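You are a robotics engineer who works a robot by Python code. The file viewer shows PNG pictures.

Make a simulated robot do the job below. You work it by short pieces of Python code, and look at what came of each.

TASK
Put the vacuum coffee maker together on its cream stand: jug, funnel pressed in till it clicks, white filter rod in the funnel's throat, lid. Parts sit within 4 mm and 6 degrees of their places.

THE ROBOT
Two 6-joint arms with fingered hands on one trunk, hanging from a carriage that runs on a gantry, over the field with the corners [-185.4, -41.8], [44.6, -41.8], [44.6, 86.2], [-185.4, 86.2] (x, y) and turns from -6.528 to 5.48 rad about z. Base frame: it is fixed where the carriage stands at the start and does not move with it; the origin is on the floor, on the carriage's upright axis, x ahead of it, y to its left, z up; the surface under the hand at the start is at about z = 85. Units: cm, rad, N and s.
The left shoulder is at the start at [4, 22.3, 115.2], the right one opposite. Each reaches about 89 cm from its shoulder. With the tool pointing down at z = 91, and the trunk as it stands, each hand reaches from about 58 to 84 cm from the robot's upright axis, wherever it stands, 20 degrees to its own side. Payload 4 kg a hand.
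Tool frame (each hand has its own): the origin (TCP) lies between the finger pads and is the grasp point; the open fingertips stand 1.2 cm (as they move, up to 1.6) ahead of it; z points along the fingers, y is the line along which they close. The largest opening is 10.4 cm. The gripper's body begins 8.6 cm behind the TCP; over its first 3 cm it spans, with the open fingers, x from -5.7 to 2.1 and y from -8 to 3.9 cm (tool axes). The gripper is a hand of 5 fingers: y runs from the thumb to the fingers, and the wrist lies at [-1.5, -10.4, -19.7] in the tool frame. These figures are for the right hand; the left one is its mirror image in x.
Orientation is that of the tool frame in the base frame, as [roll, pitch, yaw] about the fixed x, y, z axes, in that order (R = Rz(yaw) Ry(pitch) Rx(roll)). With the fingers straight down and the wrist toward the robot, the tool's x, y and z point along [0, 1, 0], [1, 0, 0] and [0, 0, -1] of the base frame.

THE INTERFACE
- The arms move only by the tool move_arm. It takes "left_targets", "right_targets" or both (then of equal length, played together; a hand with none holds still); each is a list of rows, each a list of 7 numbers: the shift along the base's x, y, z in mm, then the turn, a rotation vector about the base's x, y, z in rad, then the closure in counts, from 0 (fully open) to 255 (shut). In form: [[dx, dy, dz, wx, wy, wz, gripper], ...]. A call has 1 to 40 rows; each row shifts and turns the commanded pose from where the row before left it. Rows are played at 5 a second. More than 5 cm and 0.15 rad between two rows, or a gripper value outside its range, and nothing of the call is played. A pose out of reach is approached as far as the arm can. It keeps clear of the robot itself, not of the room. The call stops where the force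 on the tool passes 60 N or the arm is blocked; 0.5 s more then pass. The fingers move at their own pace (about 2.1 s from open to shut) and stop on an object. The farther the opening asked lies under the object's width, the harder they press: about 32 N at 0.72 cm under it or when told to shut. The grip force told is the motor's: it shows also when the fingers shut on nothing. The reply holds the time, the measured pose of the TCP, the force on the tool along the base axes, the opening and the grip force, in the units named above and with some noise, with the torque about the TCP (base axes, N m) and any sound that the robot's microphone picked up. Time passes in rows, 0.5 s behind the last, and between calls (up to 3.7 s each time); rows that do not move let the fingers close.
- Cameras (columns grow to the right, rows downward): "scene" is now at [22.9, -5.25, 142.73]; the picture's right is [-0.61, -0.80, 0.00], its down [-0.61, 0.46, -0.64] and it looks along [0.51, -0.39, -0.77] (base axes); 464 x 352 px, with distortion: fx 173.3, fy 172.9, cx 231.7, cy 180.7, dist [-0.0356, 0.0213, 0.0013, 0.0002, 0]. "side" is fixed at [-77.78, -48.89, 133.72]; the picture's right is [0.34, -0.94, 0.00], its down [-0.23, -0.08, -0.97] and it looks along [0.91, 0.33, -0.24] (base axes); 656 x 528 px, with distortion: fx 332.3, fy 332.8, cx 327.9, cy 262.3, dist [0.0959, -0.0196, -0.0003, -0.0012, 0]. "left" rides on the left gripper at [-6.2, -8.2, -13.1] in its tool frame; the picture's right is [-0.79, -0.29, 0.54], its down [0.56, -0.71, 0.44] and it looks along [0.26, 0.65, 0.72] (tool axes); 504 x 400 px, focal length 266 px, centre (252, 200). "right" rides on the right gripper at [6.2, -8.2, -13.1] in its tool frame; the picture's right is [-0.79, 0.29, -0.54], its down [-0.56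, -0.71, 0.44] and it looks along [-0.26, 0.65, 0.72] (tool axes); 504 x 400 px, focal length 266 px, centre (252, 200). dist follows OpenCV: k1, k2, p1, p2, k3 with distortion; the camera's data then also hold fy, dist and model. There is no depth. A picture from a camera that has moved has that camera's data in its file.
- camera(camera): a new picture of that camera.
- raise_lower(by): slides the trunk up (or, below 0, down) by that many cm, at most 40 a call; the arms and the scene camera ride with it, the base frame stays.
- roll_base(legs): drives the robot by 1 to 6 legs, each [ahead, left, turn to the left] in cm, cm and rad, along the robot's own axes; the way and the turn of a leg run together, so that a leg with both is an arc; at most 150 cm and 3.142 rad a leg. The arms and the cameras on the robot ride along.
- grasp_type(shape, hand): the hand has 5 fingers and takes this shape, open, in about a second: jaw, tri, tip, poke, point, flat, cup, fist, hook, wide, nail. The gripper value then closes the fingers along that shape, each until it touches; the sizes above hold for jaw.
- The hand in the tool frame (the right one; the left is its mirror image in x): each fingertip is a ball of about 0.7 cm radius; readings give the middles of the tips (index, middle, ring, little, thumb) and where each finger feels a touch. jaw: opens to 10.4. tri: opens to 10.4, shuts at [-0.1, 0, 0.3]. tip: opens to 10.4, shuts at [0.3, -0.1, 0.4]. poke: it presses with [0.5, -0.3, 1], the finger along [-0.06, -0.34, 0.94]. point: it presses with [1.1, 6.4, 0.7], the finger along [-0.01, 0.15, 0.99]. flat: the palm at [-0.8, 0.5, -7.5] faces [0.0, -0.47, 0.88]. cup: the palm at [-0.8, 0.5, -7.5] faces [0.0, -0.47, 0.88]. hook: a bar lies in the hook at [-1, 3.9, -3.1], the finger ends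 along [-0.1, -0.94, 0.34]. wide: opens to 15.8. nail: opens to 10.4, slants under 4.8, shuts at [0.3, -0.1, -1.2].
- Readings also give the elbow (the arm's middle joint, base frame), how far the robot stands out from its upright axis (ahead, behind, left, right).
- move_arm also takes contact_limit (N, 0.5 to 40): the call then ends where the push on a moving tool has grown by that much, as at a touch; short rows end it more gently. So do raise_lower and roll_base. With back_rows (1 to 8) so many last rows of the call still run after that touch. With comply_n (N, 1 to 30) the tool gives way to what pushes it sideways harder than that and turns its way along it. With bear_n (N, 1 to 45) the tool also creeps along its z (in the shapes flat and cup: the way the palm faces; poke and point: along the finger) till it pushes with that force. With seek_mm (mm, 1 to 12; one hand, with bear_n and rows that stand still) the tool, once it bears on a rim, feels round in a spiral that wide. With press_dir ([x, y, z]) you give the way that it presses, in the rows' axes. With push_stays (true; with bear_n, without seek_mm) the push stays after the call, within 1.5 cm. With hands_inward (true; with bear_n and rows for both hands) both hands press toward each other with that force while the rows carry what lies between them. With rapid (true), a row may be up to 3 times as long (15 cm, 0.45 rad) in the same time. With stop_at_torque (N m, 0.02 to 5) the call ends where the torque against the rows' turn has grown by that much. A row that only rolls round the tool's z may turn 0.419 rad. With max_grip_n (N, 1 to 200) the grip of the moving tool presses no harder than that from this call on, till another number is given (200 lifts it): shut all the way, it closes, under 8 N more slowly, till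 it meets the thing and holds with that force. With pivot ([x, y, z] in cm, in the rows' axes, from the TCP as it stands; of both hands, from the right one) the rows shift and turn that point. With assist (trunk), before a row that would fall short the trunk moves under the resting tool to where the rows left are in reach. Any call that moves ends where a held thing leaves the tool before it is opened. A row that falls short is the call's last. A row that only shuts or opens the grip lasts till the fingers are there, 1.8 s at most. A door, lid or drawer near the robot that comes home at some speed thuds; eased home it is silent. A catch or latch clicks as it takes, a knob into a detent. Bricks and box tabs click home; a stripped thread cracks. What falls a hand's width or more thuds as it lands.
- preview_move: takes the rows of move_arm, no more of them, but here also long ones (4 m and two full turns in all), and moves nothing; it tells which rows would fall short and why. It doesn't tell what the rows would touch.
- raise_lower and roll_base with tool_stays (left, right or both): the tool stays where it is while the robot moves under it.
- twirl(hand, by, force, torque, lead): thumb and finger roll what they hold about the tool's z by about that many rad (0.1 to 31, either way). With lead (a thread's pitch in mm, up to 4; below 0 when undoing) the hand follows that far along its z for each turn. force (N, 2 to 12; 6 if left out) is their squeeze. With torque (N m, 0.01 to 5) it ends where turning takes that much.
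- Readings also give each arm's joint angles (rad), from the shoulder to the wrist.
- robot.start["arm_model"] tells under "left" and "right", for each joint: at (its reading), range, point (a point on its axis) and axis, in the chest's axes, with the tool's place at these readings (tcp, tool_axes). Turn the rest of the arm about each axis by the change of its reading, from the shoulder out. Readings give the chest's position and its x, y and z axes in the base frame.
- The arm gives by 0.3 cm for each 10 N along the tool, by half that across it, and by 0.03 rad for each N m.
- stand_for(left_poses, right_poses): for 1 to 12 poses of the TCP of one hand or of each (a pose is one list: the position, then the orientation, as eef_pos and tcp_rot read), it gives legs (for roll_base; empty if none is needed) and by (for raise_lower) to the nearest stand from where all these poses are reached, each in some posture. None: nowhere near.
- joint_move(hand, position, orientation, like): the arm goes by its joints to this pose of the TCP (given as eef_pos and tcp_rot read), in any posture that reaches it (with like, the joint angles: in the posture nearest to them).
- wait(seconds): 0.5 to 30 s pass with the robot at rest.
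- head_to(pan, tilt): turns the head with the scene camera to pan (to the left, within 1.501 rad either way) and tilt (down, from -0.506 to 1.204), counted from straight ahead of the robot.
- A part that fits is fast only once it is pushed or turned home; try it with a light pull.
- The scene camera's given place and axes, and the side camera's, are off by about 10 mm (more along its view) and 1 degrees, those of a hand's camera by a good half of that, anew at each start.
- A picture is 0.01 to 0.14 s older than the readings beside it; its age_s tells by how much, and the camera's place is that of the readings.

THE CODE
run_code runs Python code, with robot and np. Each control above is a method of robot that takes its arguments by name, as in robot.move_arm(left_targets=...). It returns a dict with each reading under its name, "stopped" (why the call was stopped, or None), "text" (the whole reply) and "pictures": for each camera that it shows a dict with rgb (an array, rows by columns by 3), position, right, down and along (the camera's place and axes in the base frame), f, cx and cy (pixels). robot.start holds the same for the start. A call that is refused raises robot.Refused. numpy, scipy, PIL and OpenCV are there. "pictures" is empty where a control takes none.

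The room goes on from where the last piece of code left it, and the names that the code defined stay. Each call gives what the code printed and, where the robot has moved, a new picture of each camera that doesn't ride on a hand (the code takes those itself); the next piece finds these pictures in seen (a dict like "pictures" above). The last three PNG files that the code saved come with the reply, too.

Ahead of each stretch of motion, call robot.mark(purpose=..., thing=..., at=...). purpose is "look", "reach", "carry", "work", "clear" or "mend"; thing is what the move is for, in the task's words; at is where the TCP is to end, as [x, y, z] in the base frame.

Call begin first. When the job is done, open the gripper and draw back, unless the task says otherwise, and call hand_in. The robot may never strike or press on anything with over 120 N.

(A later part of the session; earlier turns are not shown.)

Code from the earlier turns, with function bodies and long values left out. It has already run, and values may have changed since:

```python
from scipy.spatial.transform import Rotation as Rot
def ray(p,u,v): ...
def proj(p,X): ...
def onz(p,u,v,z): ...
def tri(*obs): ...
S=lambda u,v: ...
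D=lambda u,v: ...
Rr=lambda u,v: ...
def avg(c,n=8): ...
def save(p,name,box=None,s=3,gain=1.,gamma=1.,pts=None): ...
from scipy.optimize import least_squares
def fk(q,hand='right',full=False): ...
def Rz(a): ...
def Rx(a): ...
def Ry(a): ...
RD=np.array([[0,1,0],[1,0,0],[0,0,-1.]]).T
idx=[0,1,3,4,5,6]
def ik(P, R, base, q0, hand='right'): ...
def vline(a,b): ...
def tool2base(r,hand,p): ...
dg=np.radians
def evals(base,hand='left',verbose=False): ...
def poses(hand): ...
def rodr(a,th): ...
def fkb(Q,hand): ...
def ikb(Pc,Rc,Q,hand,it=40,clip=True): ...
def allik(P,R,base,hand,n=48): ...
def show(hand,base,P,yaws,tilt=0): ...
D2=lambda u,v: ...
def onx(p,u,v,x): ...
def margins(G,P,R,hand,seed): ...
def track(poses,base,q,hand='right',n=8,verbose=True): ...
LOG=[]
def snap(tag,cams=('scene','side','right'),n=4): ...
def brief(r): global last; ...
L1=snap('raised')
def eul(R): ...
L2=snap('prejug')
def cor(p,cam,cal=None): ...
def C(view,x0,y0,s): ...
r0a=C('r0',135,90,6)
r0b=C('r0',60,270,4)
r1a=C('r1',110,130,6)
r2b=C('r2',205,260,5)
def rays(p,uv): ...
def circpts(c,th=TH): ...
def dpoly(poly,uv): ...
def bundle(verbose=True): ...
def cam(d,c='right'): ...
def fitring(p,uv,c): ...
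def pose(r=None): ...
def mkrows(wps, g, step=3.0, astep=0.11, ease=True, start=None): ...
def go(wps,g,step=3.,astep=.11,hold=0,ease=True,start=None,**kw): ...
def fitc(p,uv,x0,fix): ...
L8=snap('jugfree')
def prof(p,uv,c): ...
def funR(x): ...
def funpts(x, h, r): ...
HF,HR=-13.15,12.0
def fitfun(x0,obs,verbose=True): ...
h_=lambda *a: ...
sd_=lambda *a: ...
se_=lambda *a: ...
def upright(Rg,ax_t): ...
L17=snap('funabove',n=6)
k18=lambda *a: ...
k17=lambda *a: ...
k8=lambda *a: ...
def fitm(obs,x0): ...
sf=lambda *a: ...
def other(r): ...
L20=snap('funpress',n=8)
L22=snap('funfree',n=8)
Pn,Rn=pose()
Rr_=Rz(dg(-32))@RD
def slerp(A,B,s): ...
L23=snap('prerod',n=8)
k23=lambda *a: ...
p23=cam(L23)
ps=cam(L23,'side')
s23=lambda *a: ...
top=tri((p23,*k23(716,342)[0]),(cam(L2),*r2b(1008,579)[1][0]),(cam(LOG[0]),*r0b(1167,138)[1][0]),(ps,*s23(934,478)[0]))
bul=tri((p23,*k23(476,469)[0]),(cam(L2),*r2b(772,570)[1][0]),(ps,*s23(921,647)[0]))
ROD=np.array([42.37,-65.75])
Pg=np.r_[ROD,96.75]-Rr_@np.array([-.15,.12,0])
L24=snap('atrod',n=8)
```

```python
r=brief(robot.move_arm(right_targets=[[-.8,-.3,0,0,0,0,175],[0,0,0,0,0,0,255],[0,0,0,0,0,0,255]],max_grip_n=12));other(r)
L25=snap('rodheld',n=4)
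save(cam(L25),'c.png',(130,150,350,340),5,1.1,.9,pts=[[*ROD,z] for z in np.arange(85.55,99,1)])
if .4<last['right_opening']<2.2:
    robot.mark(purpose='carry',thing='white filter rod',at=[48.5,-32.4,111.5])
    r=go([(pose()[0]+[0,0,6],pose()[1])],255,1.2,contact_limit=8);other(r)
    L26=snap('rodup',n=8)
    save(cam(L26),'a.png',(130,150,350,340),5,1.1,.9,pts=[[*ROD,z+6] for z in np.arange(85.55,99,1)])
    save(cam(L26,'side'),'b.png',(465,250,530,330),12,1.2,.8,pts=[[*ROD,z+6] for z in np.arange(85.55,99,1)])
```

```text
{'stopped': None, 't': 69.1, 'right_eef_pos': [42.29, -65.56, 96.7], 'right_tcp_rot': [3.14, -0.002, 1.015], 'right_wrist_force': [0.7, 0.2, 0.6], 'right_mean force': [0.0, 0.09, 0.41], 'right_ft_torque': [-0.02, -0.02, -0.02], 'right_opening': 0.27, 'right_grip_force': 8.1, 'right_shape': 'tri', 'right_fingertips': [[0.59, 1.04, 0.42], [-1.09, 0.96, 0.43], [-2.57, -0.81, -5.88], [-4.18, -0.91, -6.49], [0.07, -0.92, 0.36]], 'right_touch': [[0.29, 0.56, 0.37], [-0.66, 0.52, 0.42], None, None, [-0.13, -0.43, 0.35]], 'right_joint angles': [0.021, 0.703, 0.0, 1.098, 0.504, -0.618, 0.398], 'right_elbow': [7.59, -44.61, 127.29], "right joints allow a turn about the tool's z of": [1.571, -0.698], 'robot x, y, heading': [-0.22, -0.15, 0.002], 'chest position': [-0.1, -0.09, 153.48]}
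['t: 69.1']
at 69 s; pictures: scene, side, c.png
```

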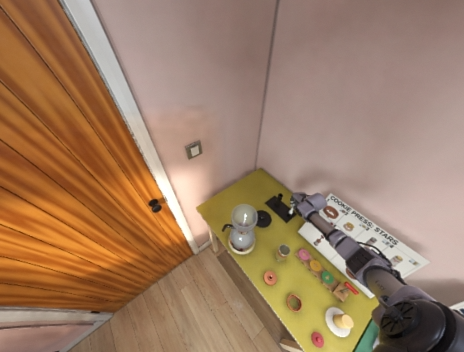

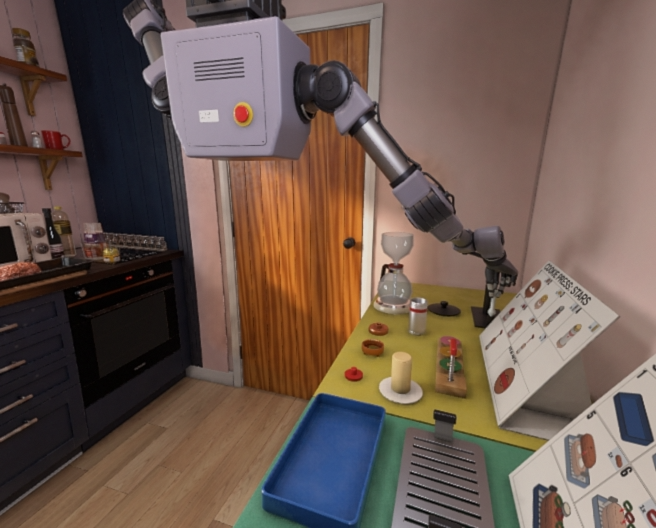

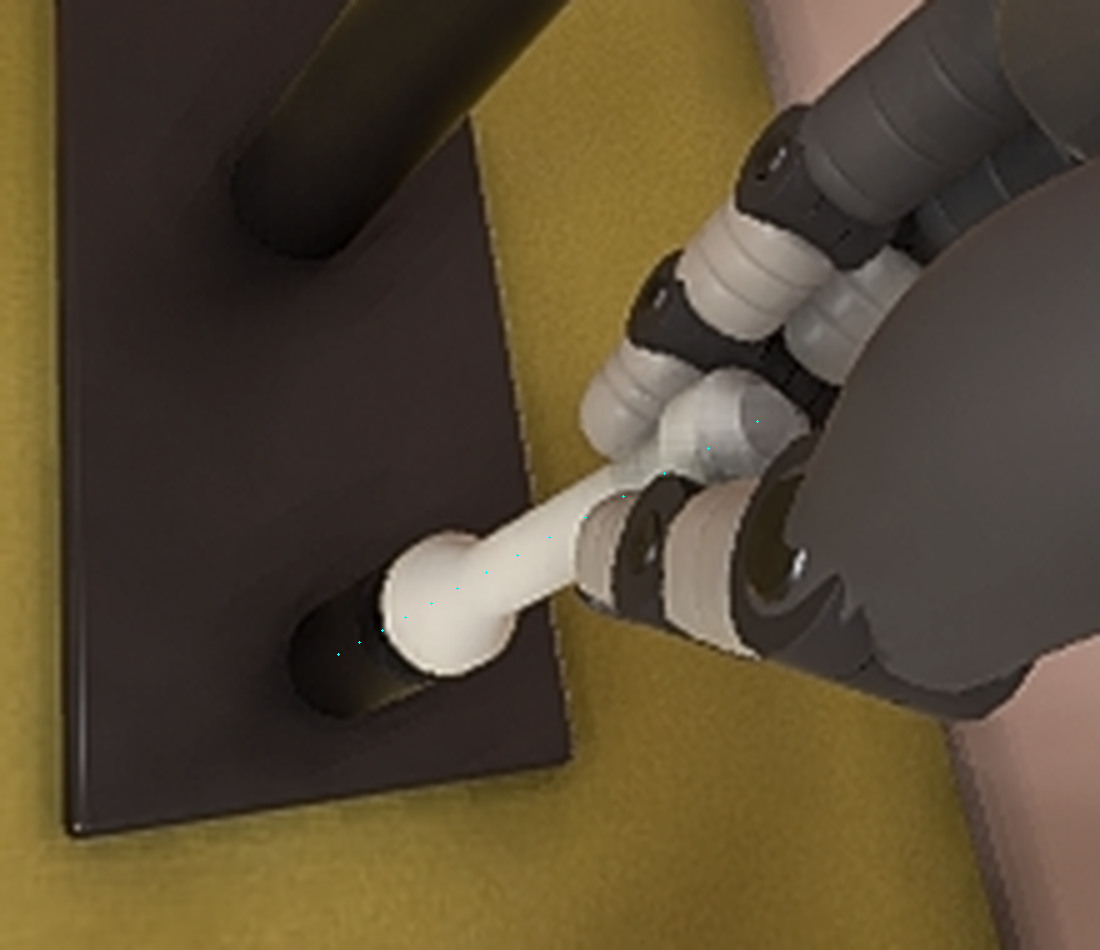

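```python
robot.mark(purpose='carry',thing='white filter rod',at=[48.5,-32.4,111.5])
r=go([(pose()[0]+[0,0,7],pose()[1])],255,1.2,contact_limit=8);other(r)
L26=snap('rodup',n=8)
save(cam(L26),'a.png',(130,150,350,340),5,1.1,.9,pts=[[*ROD,z+7] for z in np.arange(85.55,99,1)])
save(cam(L26,'side'),'b.png',(465,250,530,330),12,1.2,.8,pts=[[*ROD,z+7] for z in np.arange(85.55,99,1)])
```

```text
{'stopped': None, 't': 72.4, 'right_eef_pos': [42.18, -65.43, 103.77], 'right_tcp_rot': [3.14, -0.002, 1.015], 'right_wrist_force': [0.5, 0.6, 0.2], 'right_ft_torque': [-0.01, -0.02, 0.0], 'right_opening': 0.36, 'right_grip_force': 9.4, 'right_shape': 'tri', 'right_fingertips': [[0.58, 0.93, 0.4], [-1.07, 0.74, 0.4], [-2.67, -0.39, -6.46], [-4.28, -0.63, -7.05], [-0.01, -1.02, 0.32]], 'right_touch': [[0.35, 0.48, 0.49], [-0.57, 0.55, 0.37], None, None, [-0.1, -0.64, 0.29]], 'right_joint angles': [-0.127, 0.866, 0.0, 1.375, 0.539, -0.744, 0.595], 'right_elbow': [4.35, -48.5, 130.96], "right joints allow a turn about the tool's z of": [1.92, -1.222], 'robot x, y, heading': [-0.22, -0.15, 0.002], 'chest position': [-0.1, -0.09, 153.48]}
['t: 72.4']
at 72 s; pictures: scene, side, a.png, b.png
```

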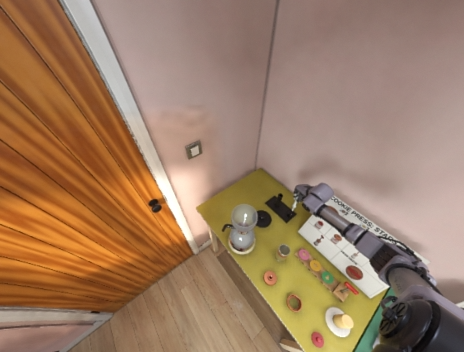

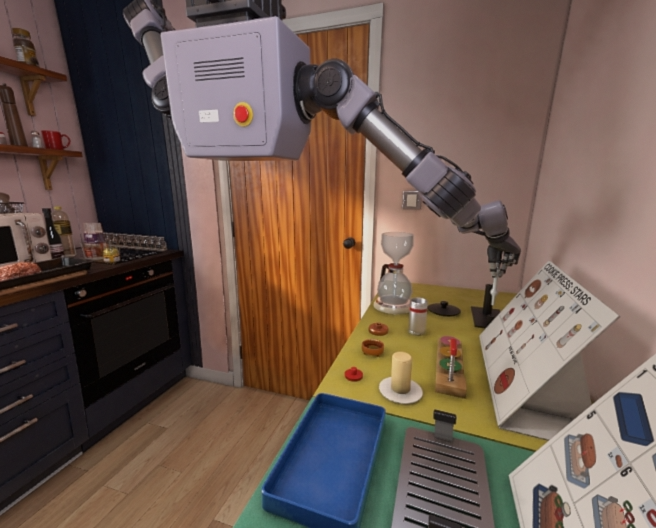

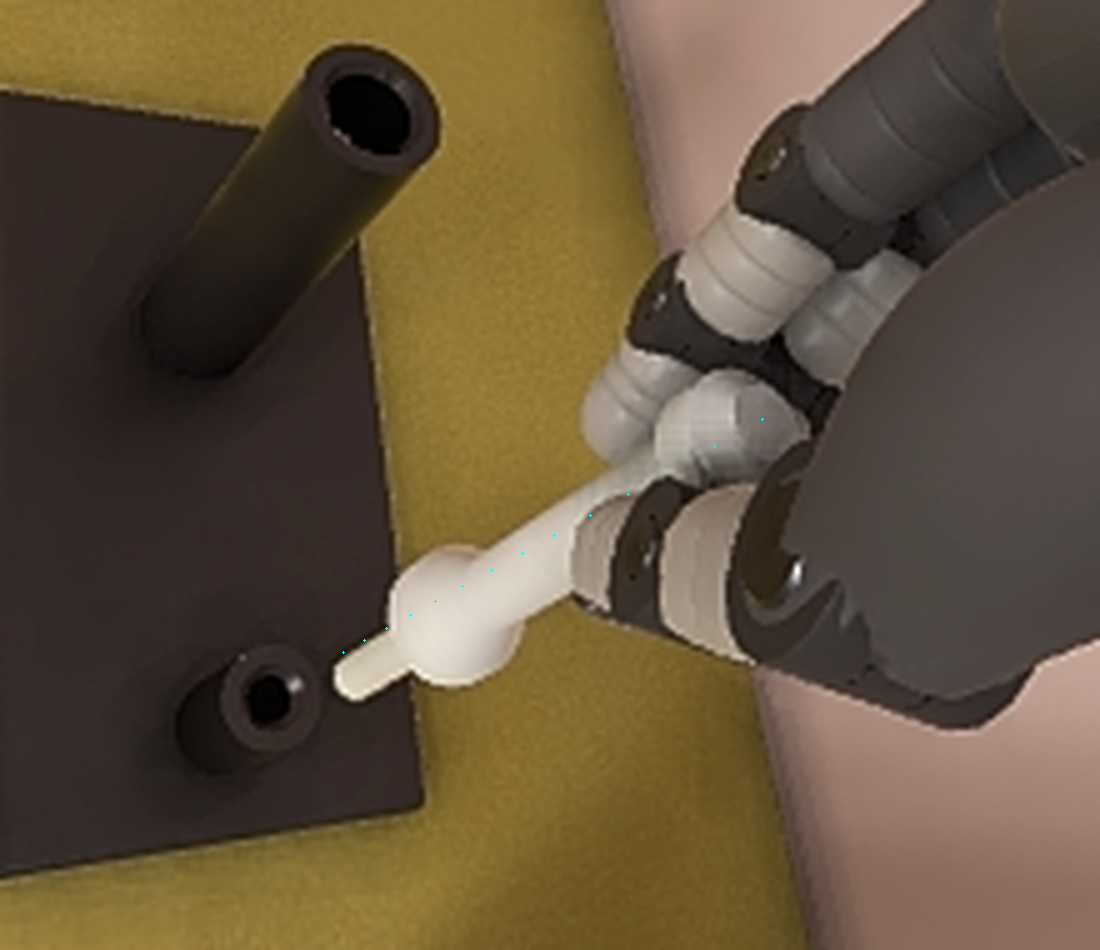

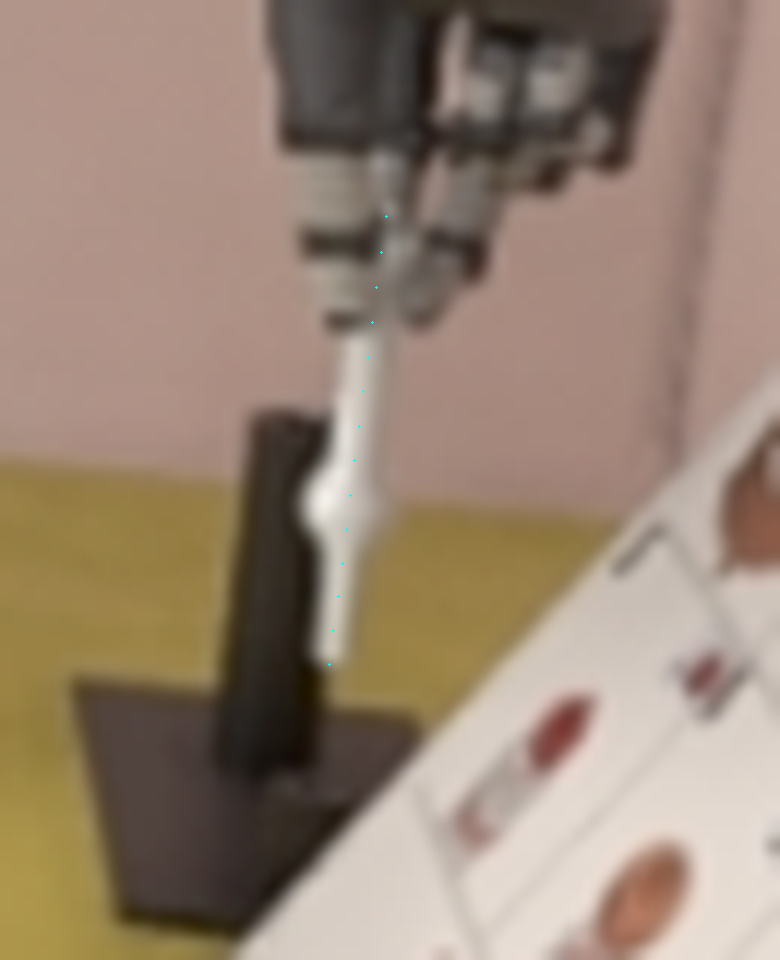

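```python
k26=lambda *a:C('',130,150,5)(*a)[1];s26=lambda *a:C('',465,250,12)(*a)[1]
p=cam(L26);ps=cam(L26,'side');Pn,Rn=pose(L26['r'])
def fitrod(obs,x0):
    def f(x): return np.concatenate([(proj(p_,x[:3]+funR(x)[:,2]*h)-uv).ravel()*w for p_,h,uv,w in obs])
    s=least_squares(f,x0,x_scale=[1,1,1,.05,.05]);x=s.x
    print('top',x[:3],'tilt',np.degrees(x[3:]),'tip',x[:3]-12.9*funR(x)[:,2],'res',s.fun.round(1));return x
xr=fitrod([(p,0,k26(765,424),1),(p,-8.5,k26(455,616),1),(p,-12.75,k26(356,680),1),(ps,-8.5,s26(343,512),1),(ps,-12.9,s26(328,665),1),(ps,-3.5,s26(369,340),.6)],[42.3,-65.7,105.5,0,0])
print('tip tri',tri((p,*k26(356,680)[0]),(ps,*s26(328,662)[0])))
rtop_t=Rn.T@(xr[:3]-Pn);rax_t=Rn.T@funR(xr)[:,2];print(rtop_t,rax_t)
k22=lambda *a:C('',0,100,2.7)(*a)[1];p=cam(L22);ps=cam(L23,'side')
xf=fitfun([48.5,-32.4,102.2,0,0],[(p,'pt',(HF,k22(268,464)),.7),(p,'c',(0,2.89,k22(525,430,460,345,450,527,505,375,505,490)),1),(p,'c',(HR,5.8,k22(680,127,760,165,820,250,562,320,580,210,610,520)),1),(p,'c',(-.5,2.89,k22(361,440,375,388,385,498)),1),(ps,'pt',(HR,s23(263,100)),1),(ps,'pt',(-.25,s23(251,322)),1)])
save(cam(L26,'scene'),'a.png',(215,195,275,260),15,1.1,.9,pts=np.r_[funpts(xf,HR,5.8)[::8],funpts(xf,0,2.89)[::12]])
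```

```text
top [ 42.26 -65.62 105.71] tilt [-0.56  2.14] tip [ 41.78 -65.75  92.82] res [-0.  -0.1 -0.1  0.2 -0.2 -0.2  0.5 -0.1  0.5 -0.2 -0.  -0.2]
tip tri (array([ 41.78, -65.71,  92.85]), [0.1, 0.1])
[-0.12  0.17 -1.94] [ 0.03  0.03 -1.  ]
flange [ 48.94 -32.5  102.08] tilt deg [-0.47  0.46] foot [ 48.83 -32.6   88.94] res 2.6
at 72 s; pictures: a.png
```

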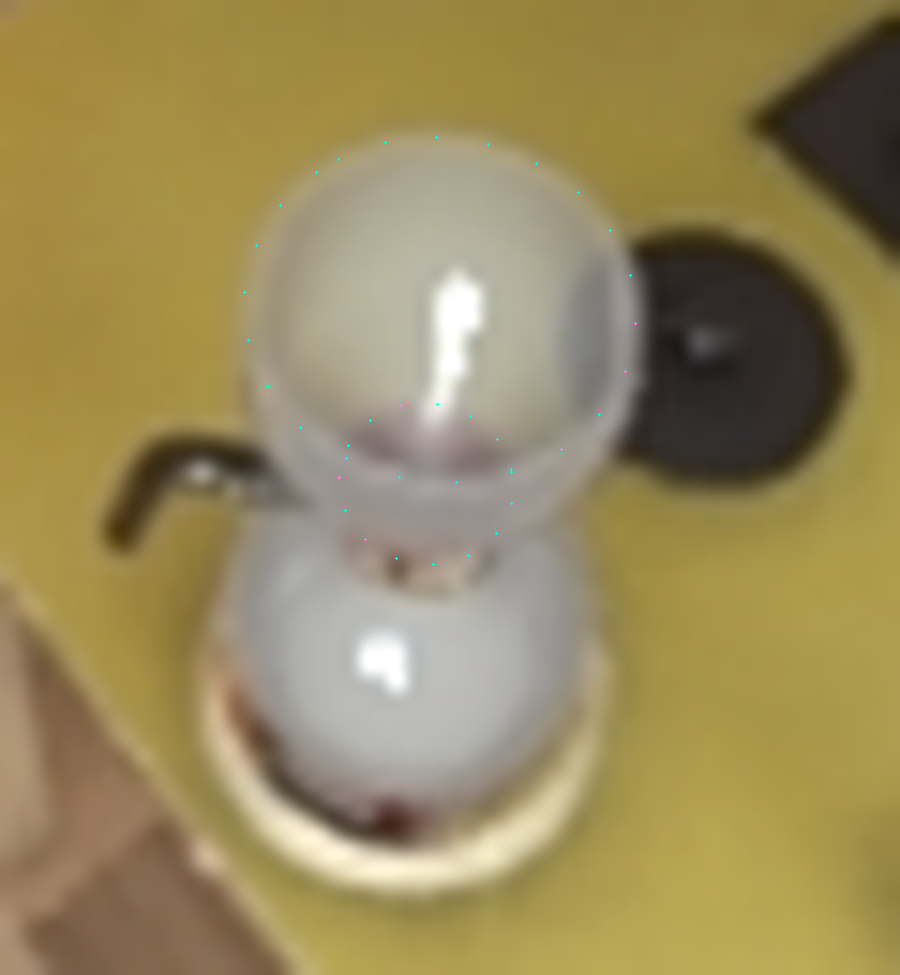

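```python
save(cam(L22),'a.png',(0,195,200,355),6,1.1,1.3)
save(cam(L20),'b.png',(0,195,200,355),6,1.1,1.3)
save(cam(L17),'c.png',(0,210,150,350),7,1.1,1.3)
```

```text
at 72 s; pictures: a.png, b.png, c.png
```

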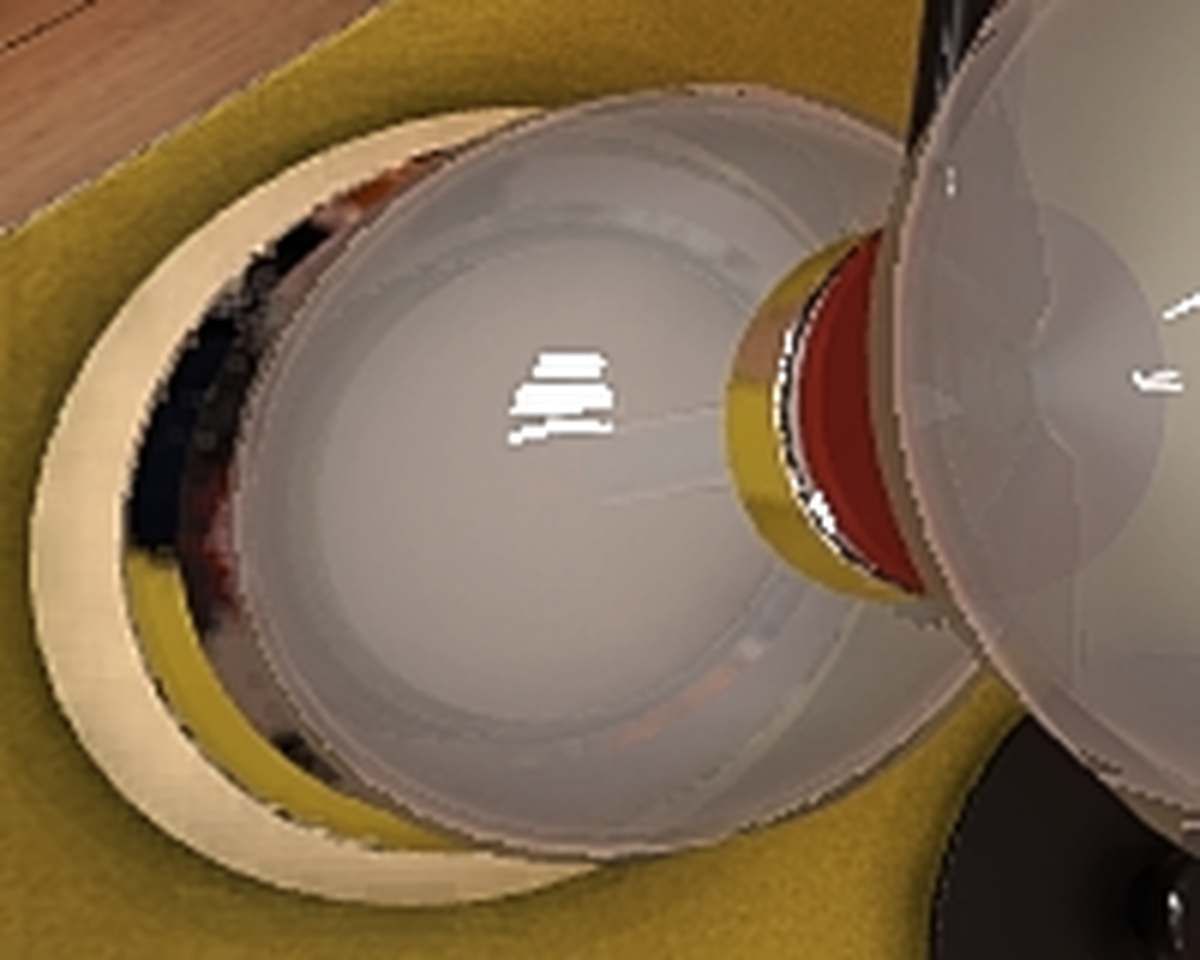

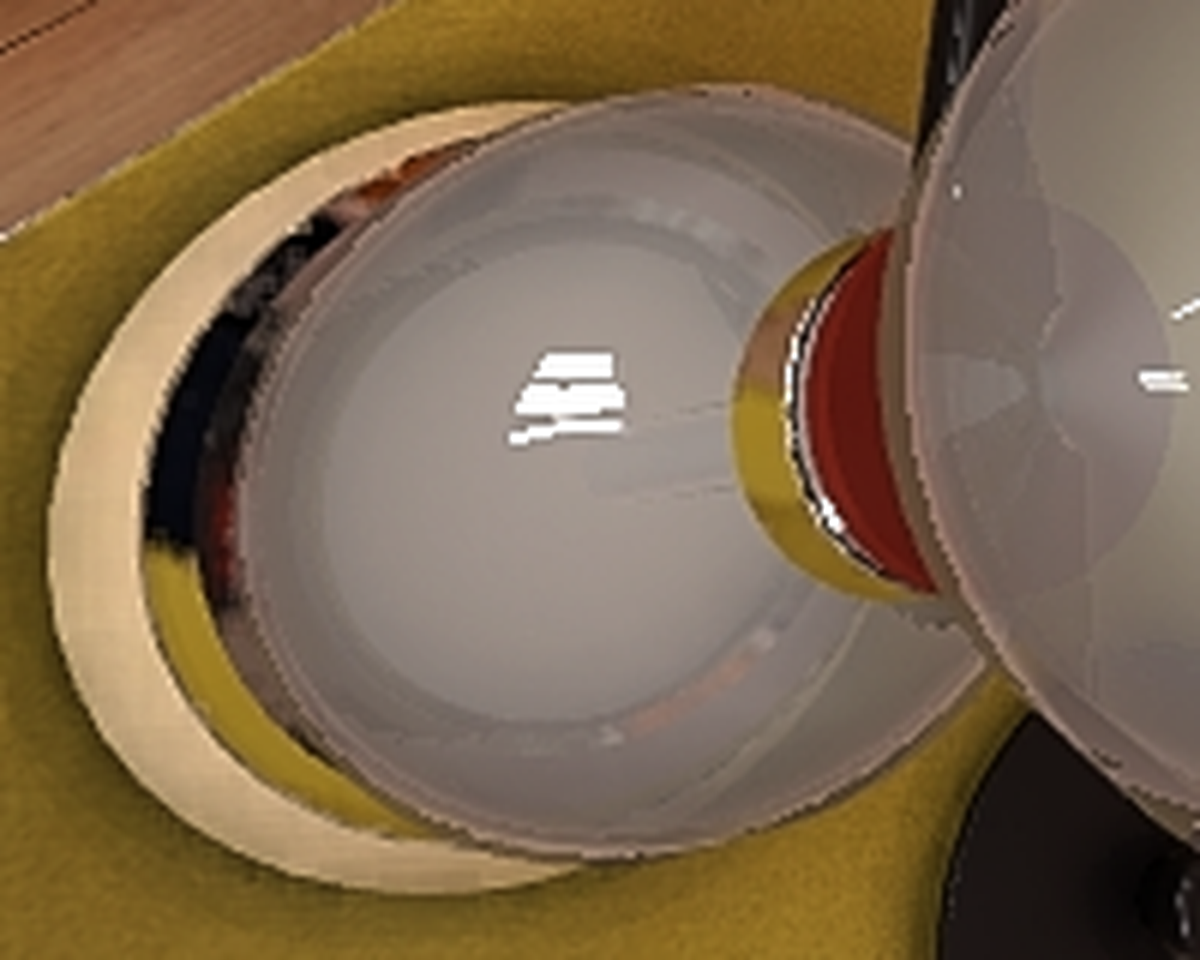

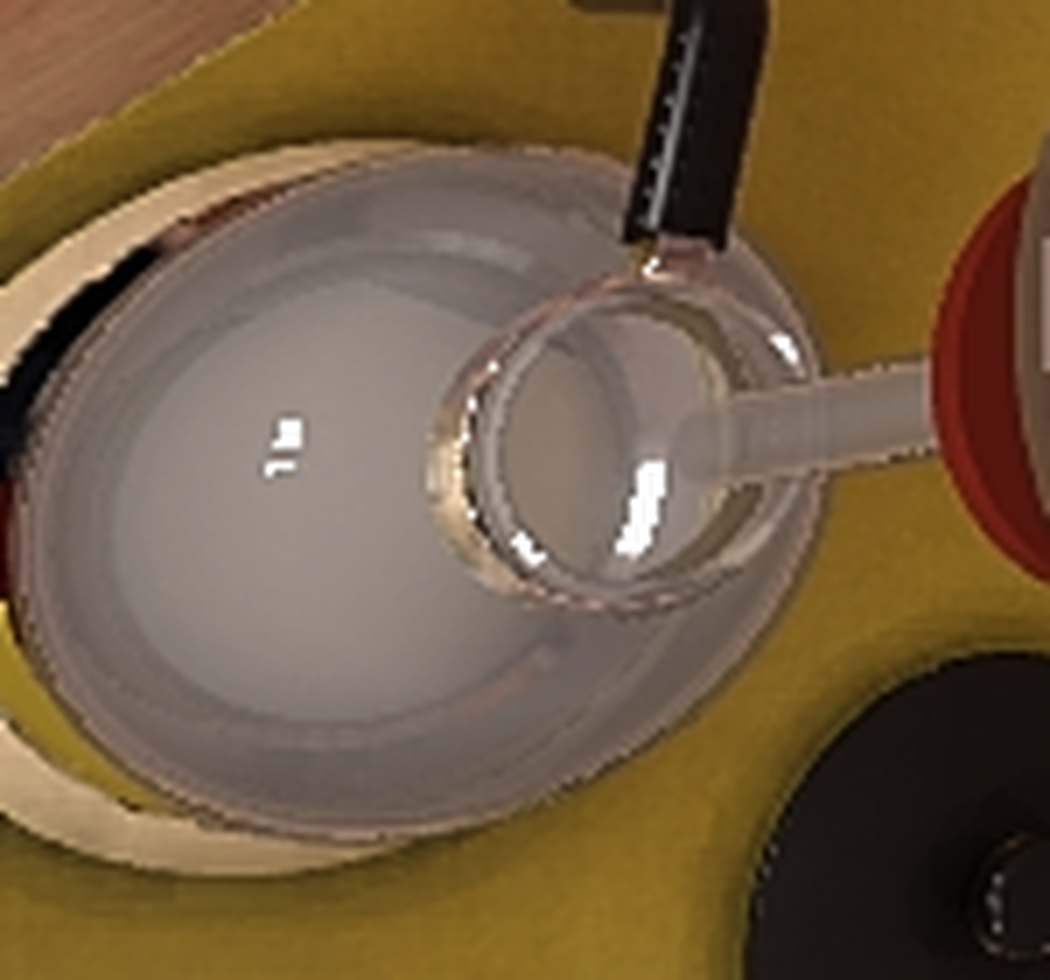

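```python
kk=lambda *a:C('',0,195,6)(*a)[1];k7=lambda *a:C('',0,210,7)(*a)[1]
rb22=kk(124,520,135,620,170,700,260,800,380,850,160,400,250,260,360,180,440,148)
rb20=kk(143,520,155,615,195,700,290,795,400,838,175,385,270,245,380,170,460,142)
rb8=k8(82,520,95,630,150,722,230,785,320,815,100,410,150,325)
rb0=r0a(106,670,130,760,200,848,330,893,440,868,125,585,200,522)[1]
rb1=r1a(121,650,150,735,210,787,300,810,400,785,140,565,195,515)[1]
c,e=fitm([(cam(L22),rb22),(cam(L20),rb20),(cam(L8),rb8),(cam(LOG[0]),rb0),(cam(L1),rb1)],[48.6,-32.3,87.5,6.7]);print('ring bottom',c,e)
for nm,L,rb,jb in [('L22',L22,rb22,kk(320,510,360,360,450,278,590,240,700,275,370,650,450,705,540,720,650,688,745,605)),('L20',L20,rb20,kk(324,510,365,360,455,278,595,242,700,275,375,650,455,705,545,720,655,688,750,605)),('L8',L8,rb8,k8(217,490,250,400,385,305,490,345,530,620,390,706,265,640))]:
    rc=fitc(cam(L),rb,c,[2,3]);jc=fitc(cam(L),jb,[48.6,-32.3,87.85,4.56],[2]);print(nm,rc,jc,'offset',(jc[0]-rc[0])[:2])
```

```text
ring bottom [ 48.85 -32.37  87.09   7.  ] 1.4
L22 (array([ 48.88, -32.41,  87.09,   7.  ]), np.float64(0.9)) (array([ 48.83, -32.4 ,  87.85,   4.54]), np.float64(1.3)) offset [-0.05  0.02]
L20 (array([ 48.85, -32.37,  87.09,   7.  ]), np.float64(0.3)) (array([ 48.54, -32.37,  87.85,   4.52]), np.float64(1.2)) offset [-0.31  0.  ]
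L8 (array([ 48.83, -32.36,  87.09,   7.  ]), np.float64(0.6)) (array([ 48.46, -32.32,  87.85,   4.49]), np.float64(1.8)) offset [-0.37  0.04]
at 72 s; pictures: none, as the robot has not moved
```

```python
def ontool(L,uv,x):
    P_,R_=pose(L['r']);o,r_=ray(cam(L),*uv);o=(o-P_)@R_;r_=r_@R_;return (o+r_*(x-o[0])/r_[0]).round(2)
print('T=.9',ontool(L26,k26(660,300)[0],1.45),ontool(L26,k26(780,160)[0],1.65))
print('T=2.6',ontool(L24,k26(685,205)[0],1.65),ontool(L24,k26(797,80)[0],1.8))
AX=np.array([48.87,-32.43])
Pn,Rn=pose();Rin=upright(Rz(dg(-5))@RD,rax_t);tip_t=rtop_t-12.9*rax_t
Pab=np.r_[AX,115.9]-Rin@tip_t;Pin=np.r_[AX,106.0]-Rin@tip_t;print(Pab,Pin)
wps=[([43.5,-58,119],slerp(Rn,Rin,.25)),([46.8,-42,127.2],slerp(Rn,Rin,.8)),(Pab+[-.2,-1.6,0],Rin),(Pab-[0,0,2.5],Rin),(Pin,Rin)]
rows=mkrows(wps,255,2.7);print(len(rows),robot.preview_move(right_targets=rows)['text'])
X=Pn+np.cumsum(np.array(rows)[:,:3],0)/10+Rin@tip_t
print(np.c_[np.linalg.norm(X[:,:2]-AX,axis=1),X[:,2]])
```

```text
T=.9 [ 1.45  1.42 -1.29] [ 1.65  2.17 -3.7 ]
T=2.6 [ 1.65  2.7  -1.46] [ 1.8   3.26 -3.77]
[ 48.77 -32.24 126.86] [ 48.77 -32.24 116.96]
27 right hand would fall short: row 8, 9, 10, 11, 12, 13, 14 (row 8: the arm can't take that pose from this posture; short by 1.7 cm and 0.017 rad; another posture of the arm reaches the last pose; with assist the robot looks for a place from which the rows are in reach)
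right fingertips at the last pose, as now bent (base frame): [[49.7, -31.8, 116.6], [49.5, -33.4, 116.6], [47.9, -35.2, 123.4], [47.5, -36.7, 123.9], [47.8, -32.3, 116.7]]
[[ 33.59  93.91]
 [ 33.25  95.21]
 [ 32.81  96.69]
 [ 32.24  98.31]
 [ 31.52 100.05]
 [ 30.66 101.85]
 [ 29.64 103.67]
 [ 28.46 105.44]
 [ 27.15 107.11]
 [ 25.69 108.63]
 [ 23.89 110.19]
 [ 21.76 111.78]
 [ 19.37 113.27]
 [ 16.82 114.56]
 [ 14.22 115.54]
 [ 11.66 116.11]
 [  9.21 116.23]
 [  6.56 116.19]
 [  4.04 116.1 ]
 [  2.03 115.95]
 [  0.55 114.94]
 [  0.   112.99]
 [  0.   111.34]
 [  0.   109.79]
 [  0.   108.37]
 [  0.   107.1 ]
 [  0.   106.  ]]
at 72 s; pictures: scene, side
```

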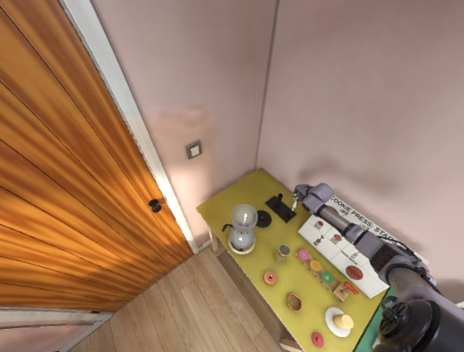

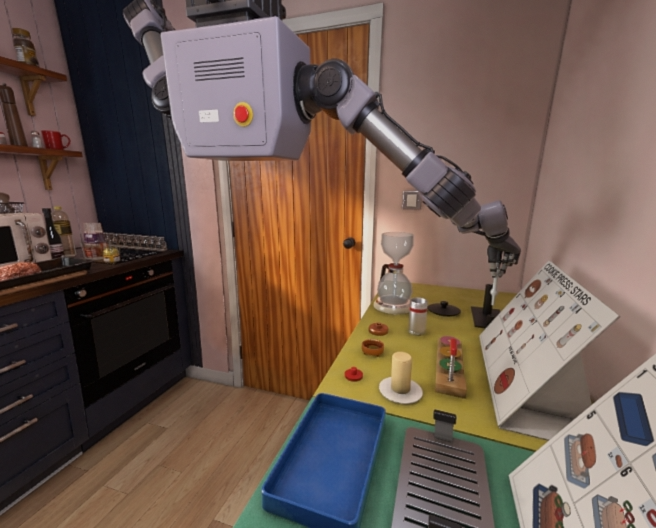

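```python
wps=[([47,-58,116],slerp(Rn,Rin,.1)),([50,-42.5,127.1],slerp(Rn,Rin,.6)),(Pab+[.3,-1.6,0],Rin),(Pab-[0,0,2.5],Rin),(Pin,Rin)]
rows=mkrows(wps,255,2.7);t=robot.preview_move(right_targets=rows)['text'];print(len(rows),t)
q0=np.array(last['right_joint angles'])[idx];track([('now',Pn,Rn)]+[('w',*w) for w in wps],(-.1,-.1,153.5,0),q0)
Rk=Rn.copy();Pk=Pn.copy();X=[]
for row in rows:
    Pk=Pk+np.array(row[:3])/10;Rk=Rot.from_rotvec(row[3:6]).as_matrix()@Rk;X.append(Pk+Rk@tip_t)
X=np.array(X);d=np.linalg.norm(X[:,:2]-AX,axis=1);print(X[(d<9)&(d>3),2])
if 'every row' in t and X[(d<9)&(d>3),2].min()>115.4:
    r=brief(robot.move_arm(right_targets=rows+[[0,0,0,0,0,0,255]]));other(r)
    L27=snap('rodnear',n=8);Pn,Rn=pose();print('tip',Pn+Rn@tip_t)
    save(cam(L27),'a.png',(90,150,350,370),4.5,1.1,1.2,pts=np.r_[circpts([*AX,114.1,5.8])[::6],circpts([*AX,102.1,2.89])[::10],[[*AX,z] for z in (102,103,104)],[Pn+Rn@tip_t]])
    save(cam(L27,'side'),'b.png',(370,205,425,280),14,1.2,1.2,pts=[[*AX,z] for z in np.arange(100,120,1)])
```

```text
26 every row is in reach
right fingertips at the last pose, as now bent (base frame): [[49.7, -31.8, 116.6], [49.5, -33.4, 116.6], [48.0, -35.1, 123.4], [47.5, -36.7, 123.9], [47.8, -32.2, 116.6]]
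   now [-0.13  0.86  1.38  0.54 -0.74  0.59] err 0.00 marg 1.03 elbow [  4. -49. 131.] wrist [ 32. -61. 123.]
     w [-0.09  0.98  1.76  0.55 -1.09  0.77] err 0.00 marg 0.75 elbow [  5. -51. 134.] wrist [ 37. -54. 136.]
     w [ 0.24  0.67  2.11  0.46 -1.65  0.54] err 0.00 marg 0.36 elbow [ 13. -44. 128.] wrist [ 39. -41. 147.]
     w [ 0.28  0.36  2.22  0.31 -1.79  0.3 ] err 0.00 marg 0.22 elbow [ 16. -35. 123.] wrist [ 38. -35. 146.]
     w [ 0.24  0.26  2.2   0.21 -1.75  0.24] err 0.00 marg 0.22 elbow [ 15. -31. 122.] wrist [ 38. -33. 144.]
     w [ 0.1   0.22  2.09  0.16 -1.52  0.2 ] err 0.00 marg 0.28 elbow [ 10. -30. 120.] wrist [ 38. -33. 136.]
[116.12 116.06]
{'stopped': None, 't': 78.2, 'right_eef_pos': [48.87, -32.28, 116.88], 'right_tcp_rot': [3.115, -0.023, 1.481], 'right_wrist_force': [-0.7, -1.2, -0.6], 'right_ft_torque': [-0.01, -0.02, -0.01], 'right_opening': 0.34, 'right_grip_force': 11.8, 'right_shape': 'tri', 'right_fingertips': [[0.58, 0.93, 0.4], [-1.07, 0.74, 0.4], [-2.67, -0.39, -6.46], [-4.28, -0.63, -7.05], [-0.01, -1.02, 0.32]], 'right_touch': [[0.27, 0.62, 0.44], [-0.57, 0.53, 0.37], None, None, [-0.08, -0.43, 0.31]], 'right_joint angles': [0.106, 0.222, 0.0, 2.089, 0.15, -1.518, 0.197], 'right_elbow': [10.57, -29.76, 120.26], "right joints allow a turn about the tool's z of": [1.571, -1.745], 'robot x, y, heading': [-0.22, -0.15, 0.002], 'chest position': [-0.1, -0.09, 153.48]}
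['t: 78.2']
tip [ 48.95 -32.54 105.92]
at 78 s; pictures: scene, side, a.png, b.png
```

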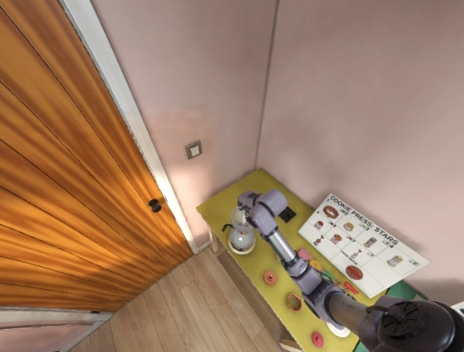

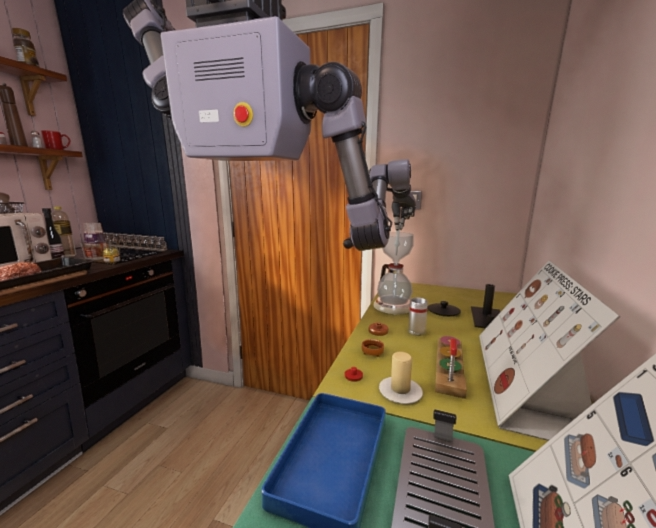

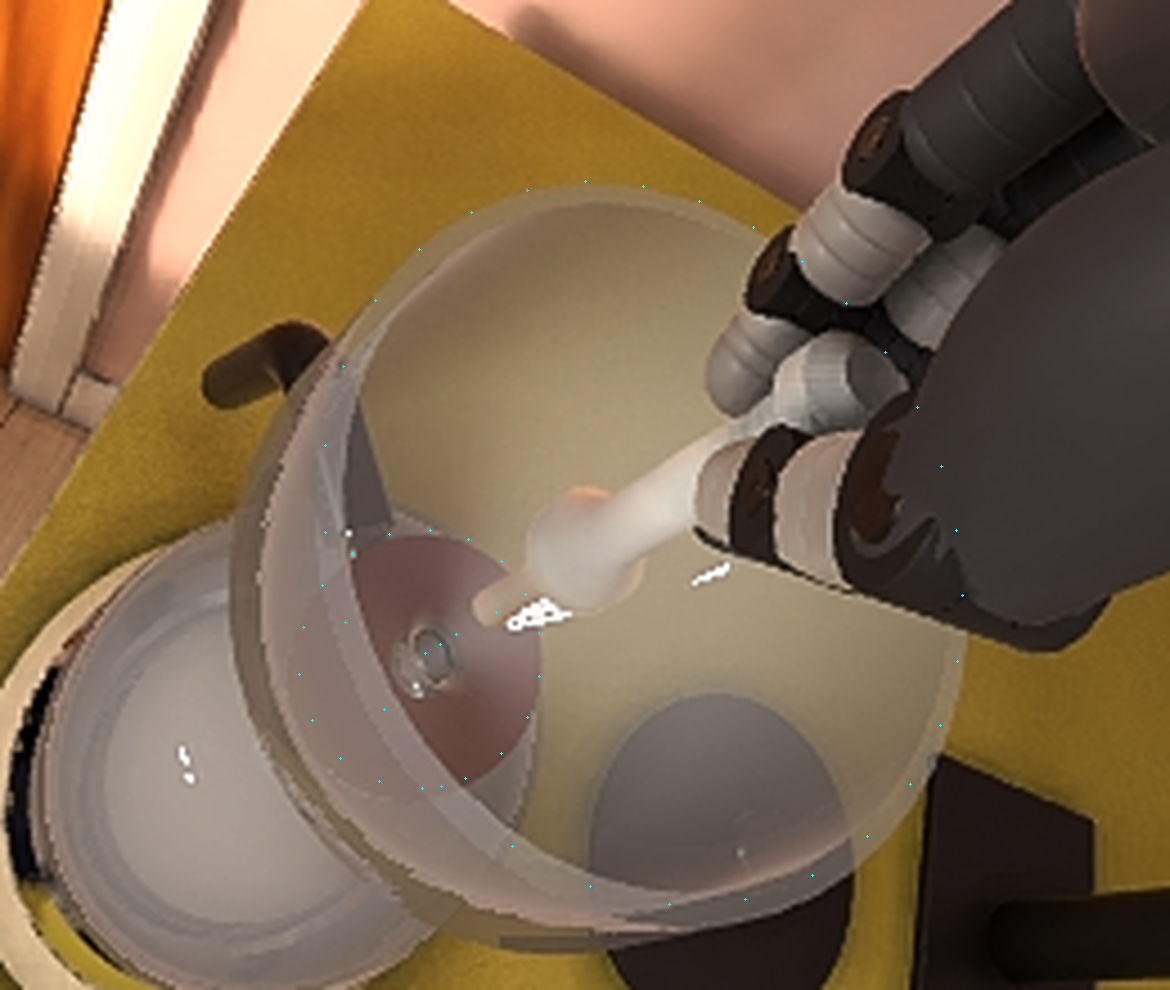

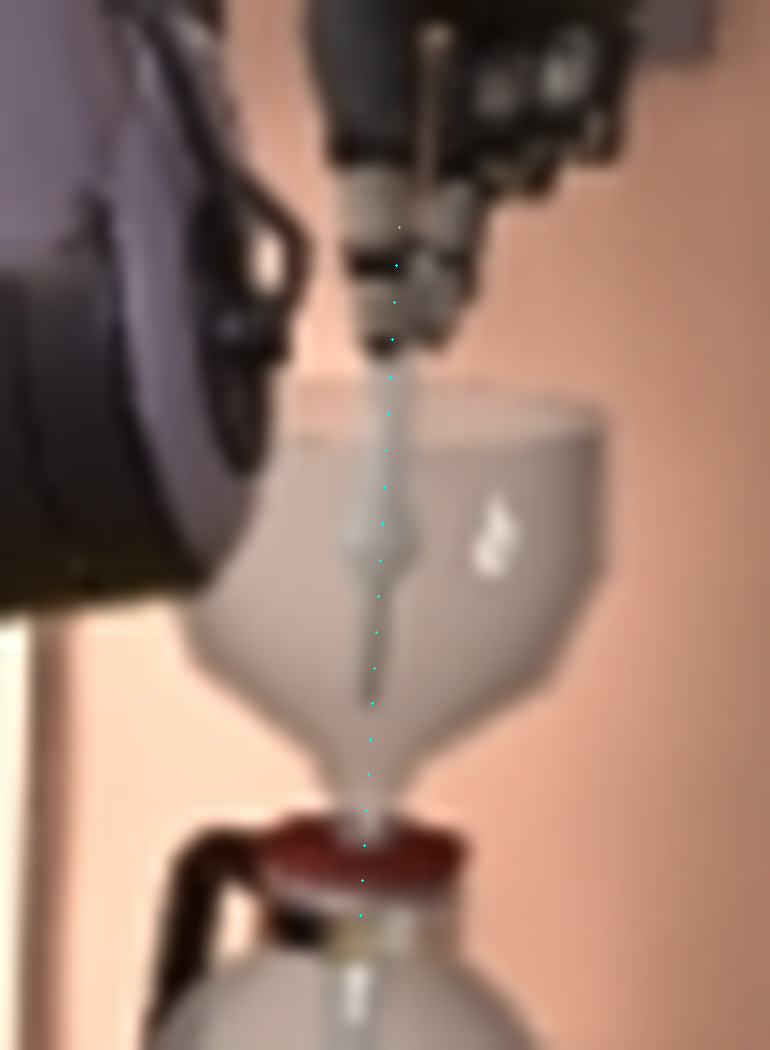

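```python
k27=lambda *a:C('',90,150,4.5)(*a)[1];s27=lambda *a:C('',370,205,14)(*a)[1];p=cam(L27);ps=cam(L27,'side')
Pn,Rn=pose()
xr=fitrod([(p,0,k27(874,374),1),(p,-8.5,k27(585,549),1),(p,-12.75,k27(488,610),1),(ps,-8.5,s27(381,543),1),(ps,-12.9,s27(371,705),1),(ps,-4,s27(392,380),.6)],[48.9,-32.5,118.8,0,0])
xf=fitfun([*AX,102.1,0,0],[(p,'c',(0,2.89,k27(542,660,420,535,490,558,520,735,370,797,290,660)),1),(p,'c',(HR,5.8,k27(600,182,720,208,430,240,965,660,900,810,745,905,560,880,325,500)),1),(ps,'pt',(-.25,s27(365,852)),1),(p,'pt',(.2,k27(428,660)),1.5)])
tipn=xr[:3]-12.9*funR(xr)[:,2];print('offset',xf[:2]-tipn[:2])
```

```text
top [ 49.1  -32.53 118.85] tilt [0.97 0.93] tip [ 48.89 -32.31 105.95] res [ 0.1 -0.1 -0.3  0.5  0.3 -0.3 -0.1  0.3 -0.2  0.   0.   0.1]
flange [ 48.59 -32.38 102.3 ] tilt deg [0.1  0.84] foot [ 48.4  -32.35  89.16] res 1.3
offset [-0.3  -0.07]
at 78 s; pictures: none, as the robot has not moved
```

```python
robot.mark(purpose='carry',thing='white filter rod',at=[48.65,-32.35,110.7])
rows=[[-1.3,-.4,-5,0,0,0,255]]*2+[[0,0,-5,0,0,0,255]]*8+[[0,0,-3,0,0,0,255]]*7
r=brief(robot.move_arm(right_targets=rows,contact_limit=2.5));other(r)
L28=snap('rodin',n=8);Pn,Rn=pose();print('tip',Pn+Rn@tip_t)
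save(cam(L28),'a.png',(90,110,390,390),3.8,1.1,1.2)
save(cam(L28,'side'),'b.png',(370,215,425,290),14,1.2,1.2,pts=[[*AX,z] for z in np.arange(100,120,1)])
```

```text
{'stopped': "stopped in row 16 (right hand): the force on the tool changed by as much as was asked; the commanded pose now lies on the row's line, as far along as the tool got", 't': 81.9, 'right_eef_pos': [48.56, -32.4, 110.8], 'right_tcp_rot': [3.114, -0.024, 1.48], 'right_wrist_force': [0.8, -0.3, 0.4], 'right_ft_torque': [0.0, 0.01, -0.01], 'right_opening': 0.49, 'right_grip_force': 12.2, 'right_shape': 'tri', 'right_fingertips': [[0.61, 0.76, 0.43], [-0.97, 0.73, 0.35], [-2.67, -0.39, -6.46], [-4.28, -0.63, -7.05], [-0.01, -1.02, 0.32]], 'right_touch': [[0.33, 0.49, 0.38], [-0.59, 0.38, 0.49], None, None, [-0.03, -0.51, 0.26]], 'right_joint angles': [0.026, 0.194, 0.0, 1.977, 0.12, -1.328, 0.175], 'right_elbow': [7.72, -28.91, 119.85], "right joints allow a turn about the tool's z of": [1.92, -1.92], 'robot x, y, heading': [-0.22, -0.15, 0.002], 'chest position': [-0.1, -0.09, 153.47], 'stopped in row 16 (right hand)': "the force on the tool changed by as much as was asked; the commanded pose now lies on the row's line, as far along as the tool got"}
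['t: 81.9', "stopped in row 16 (right hand): the force on the tool changed by as much as was asked; the commanded pose now lies on the row's line, as far along as the tool got"]
tip [ 48.65 -32.65  99.84]
at 82 s; pictures: scene, side, a.png, b.png
```

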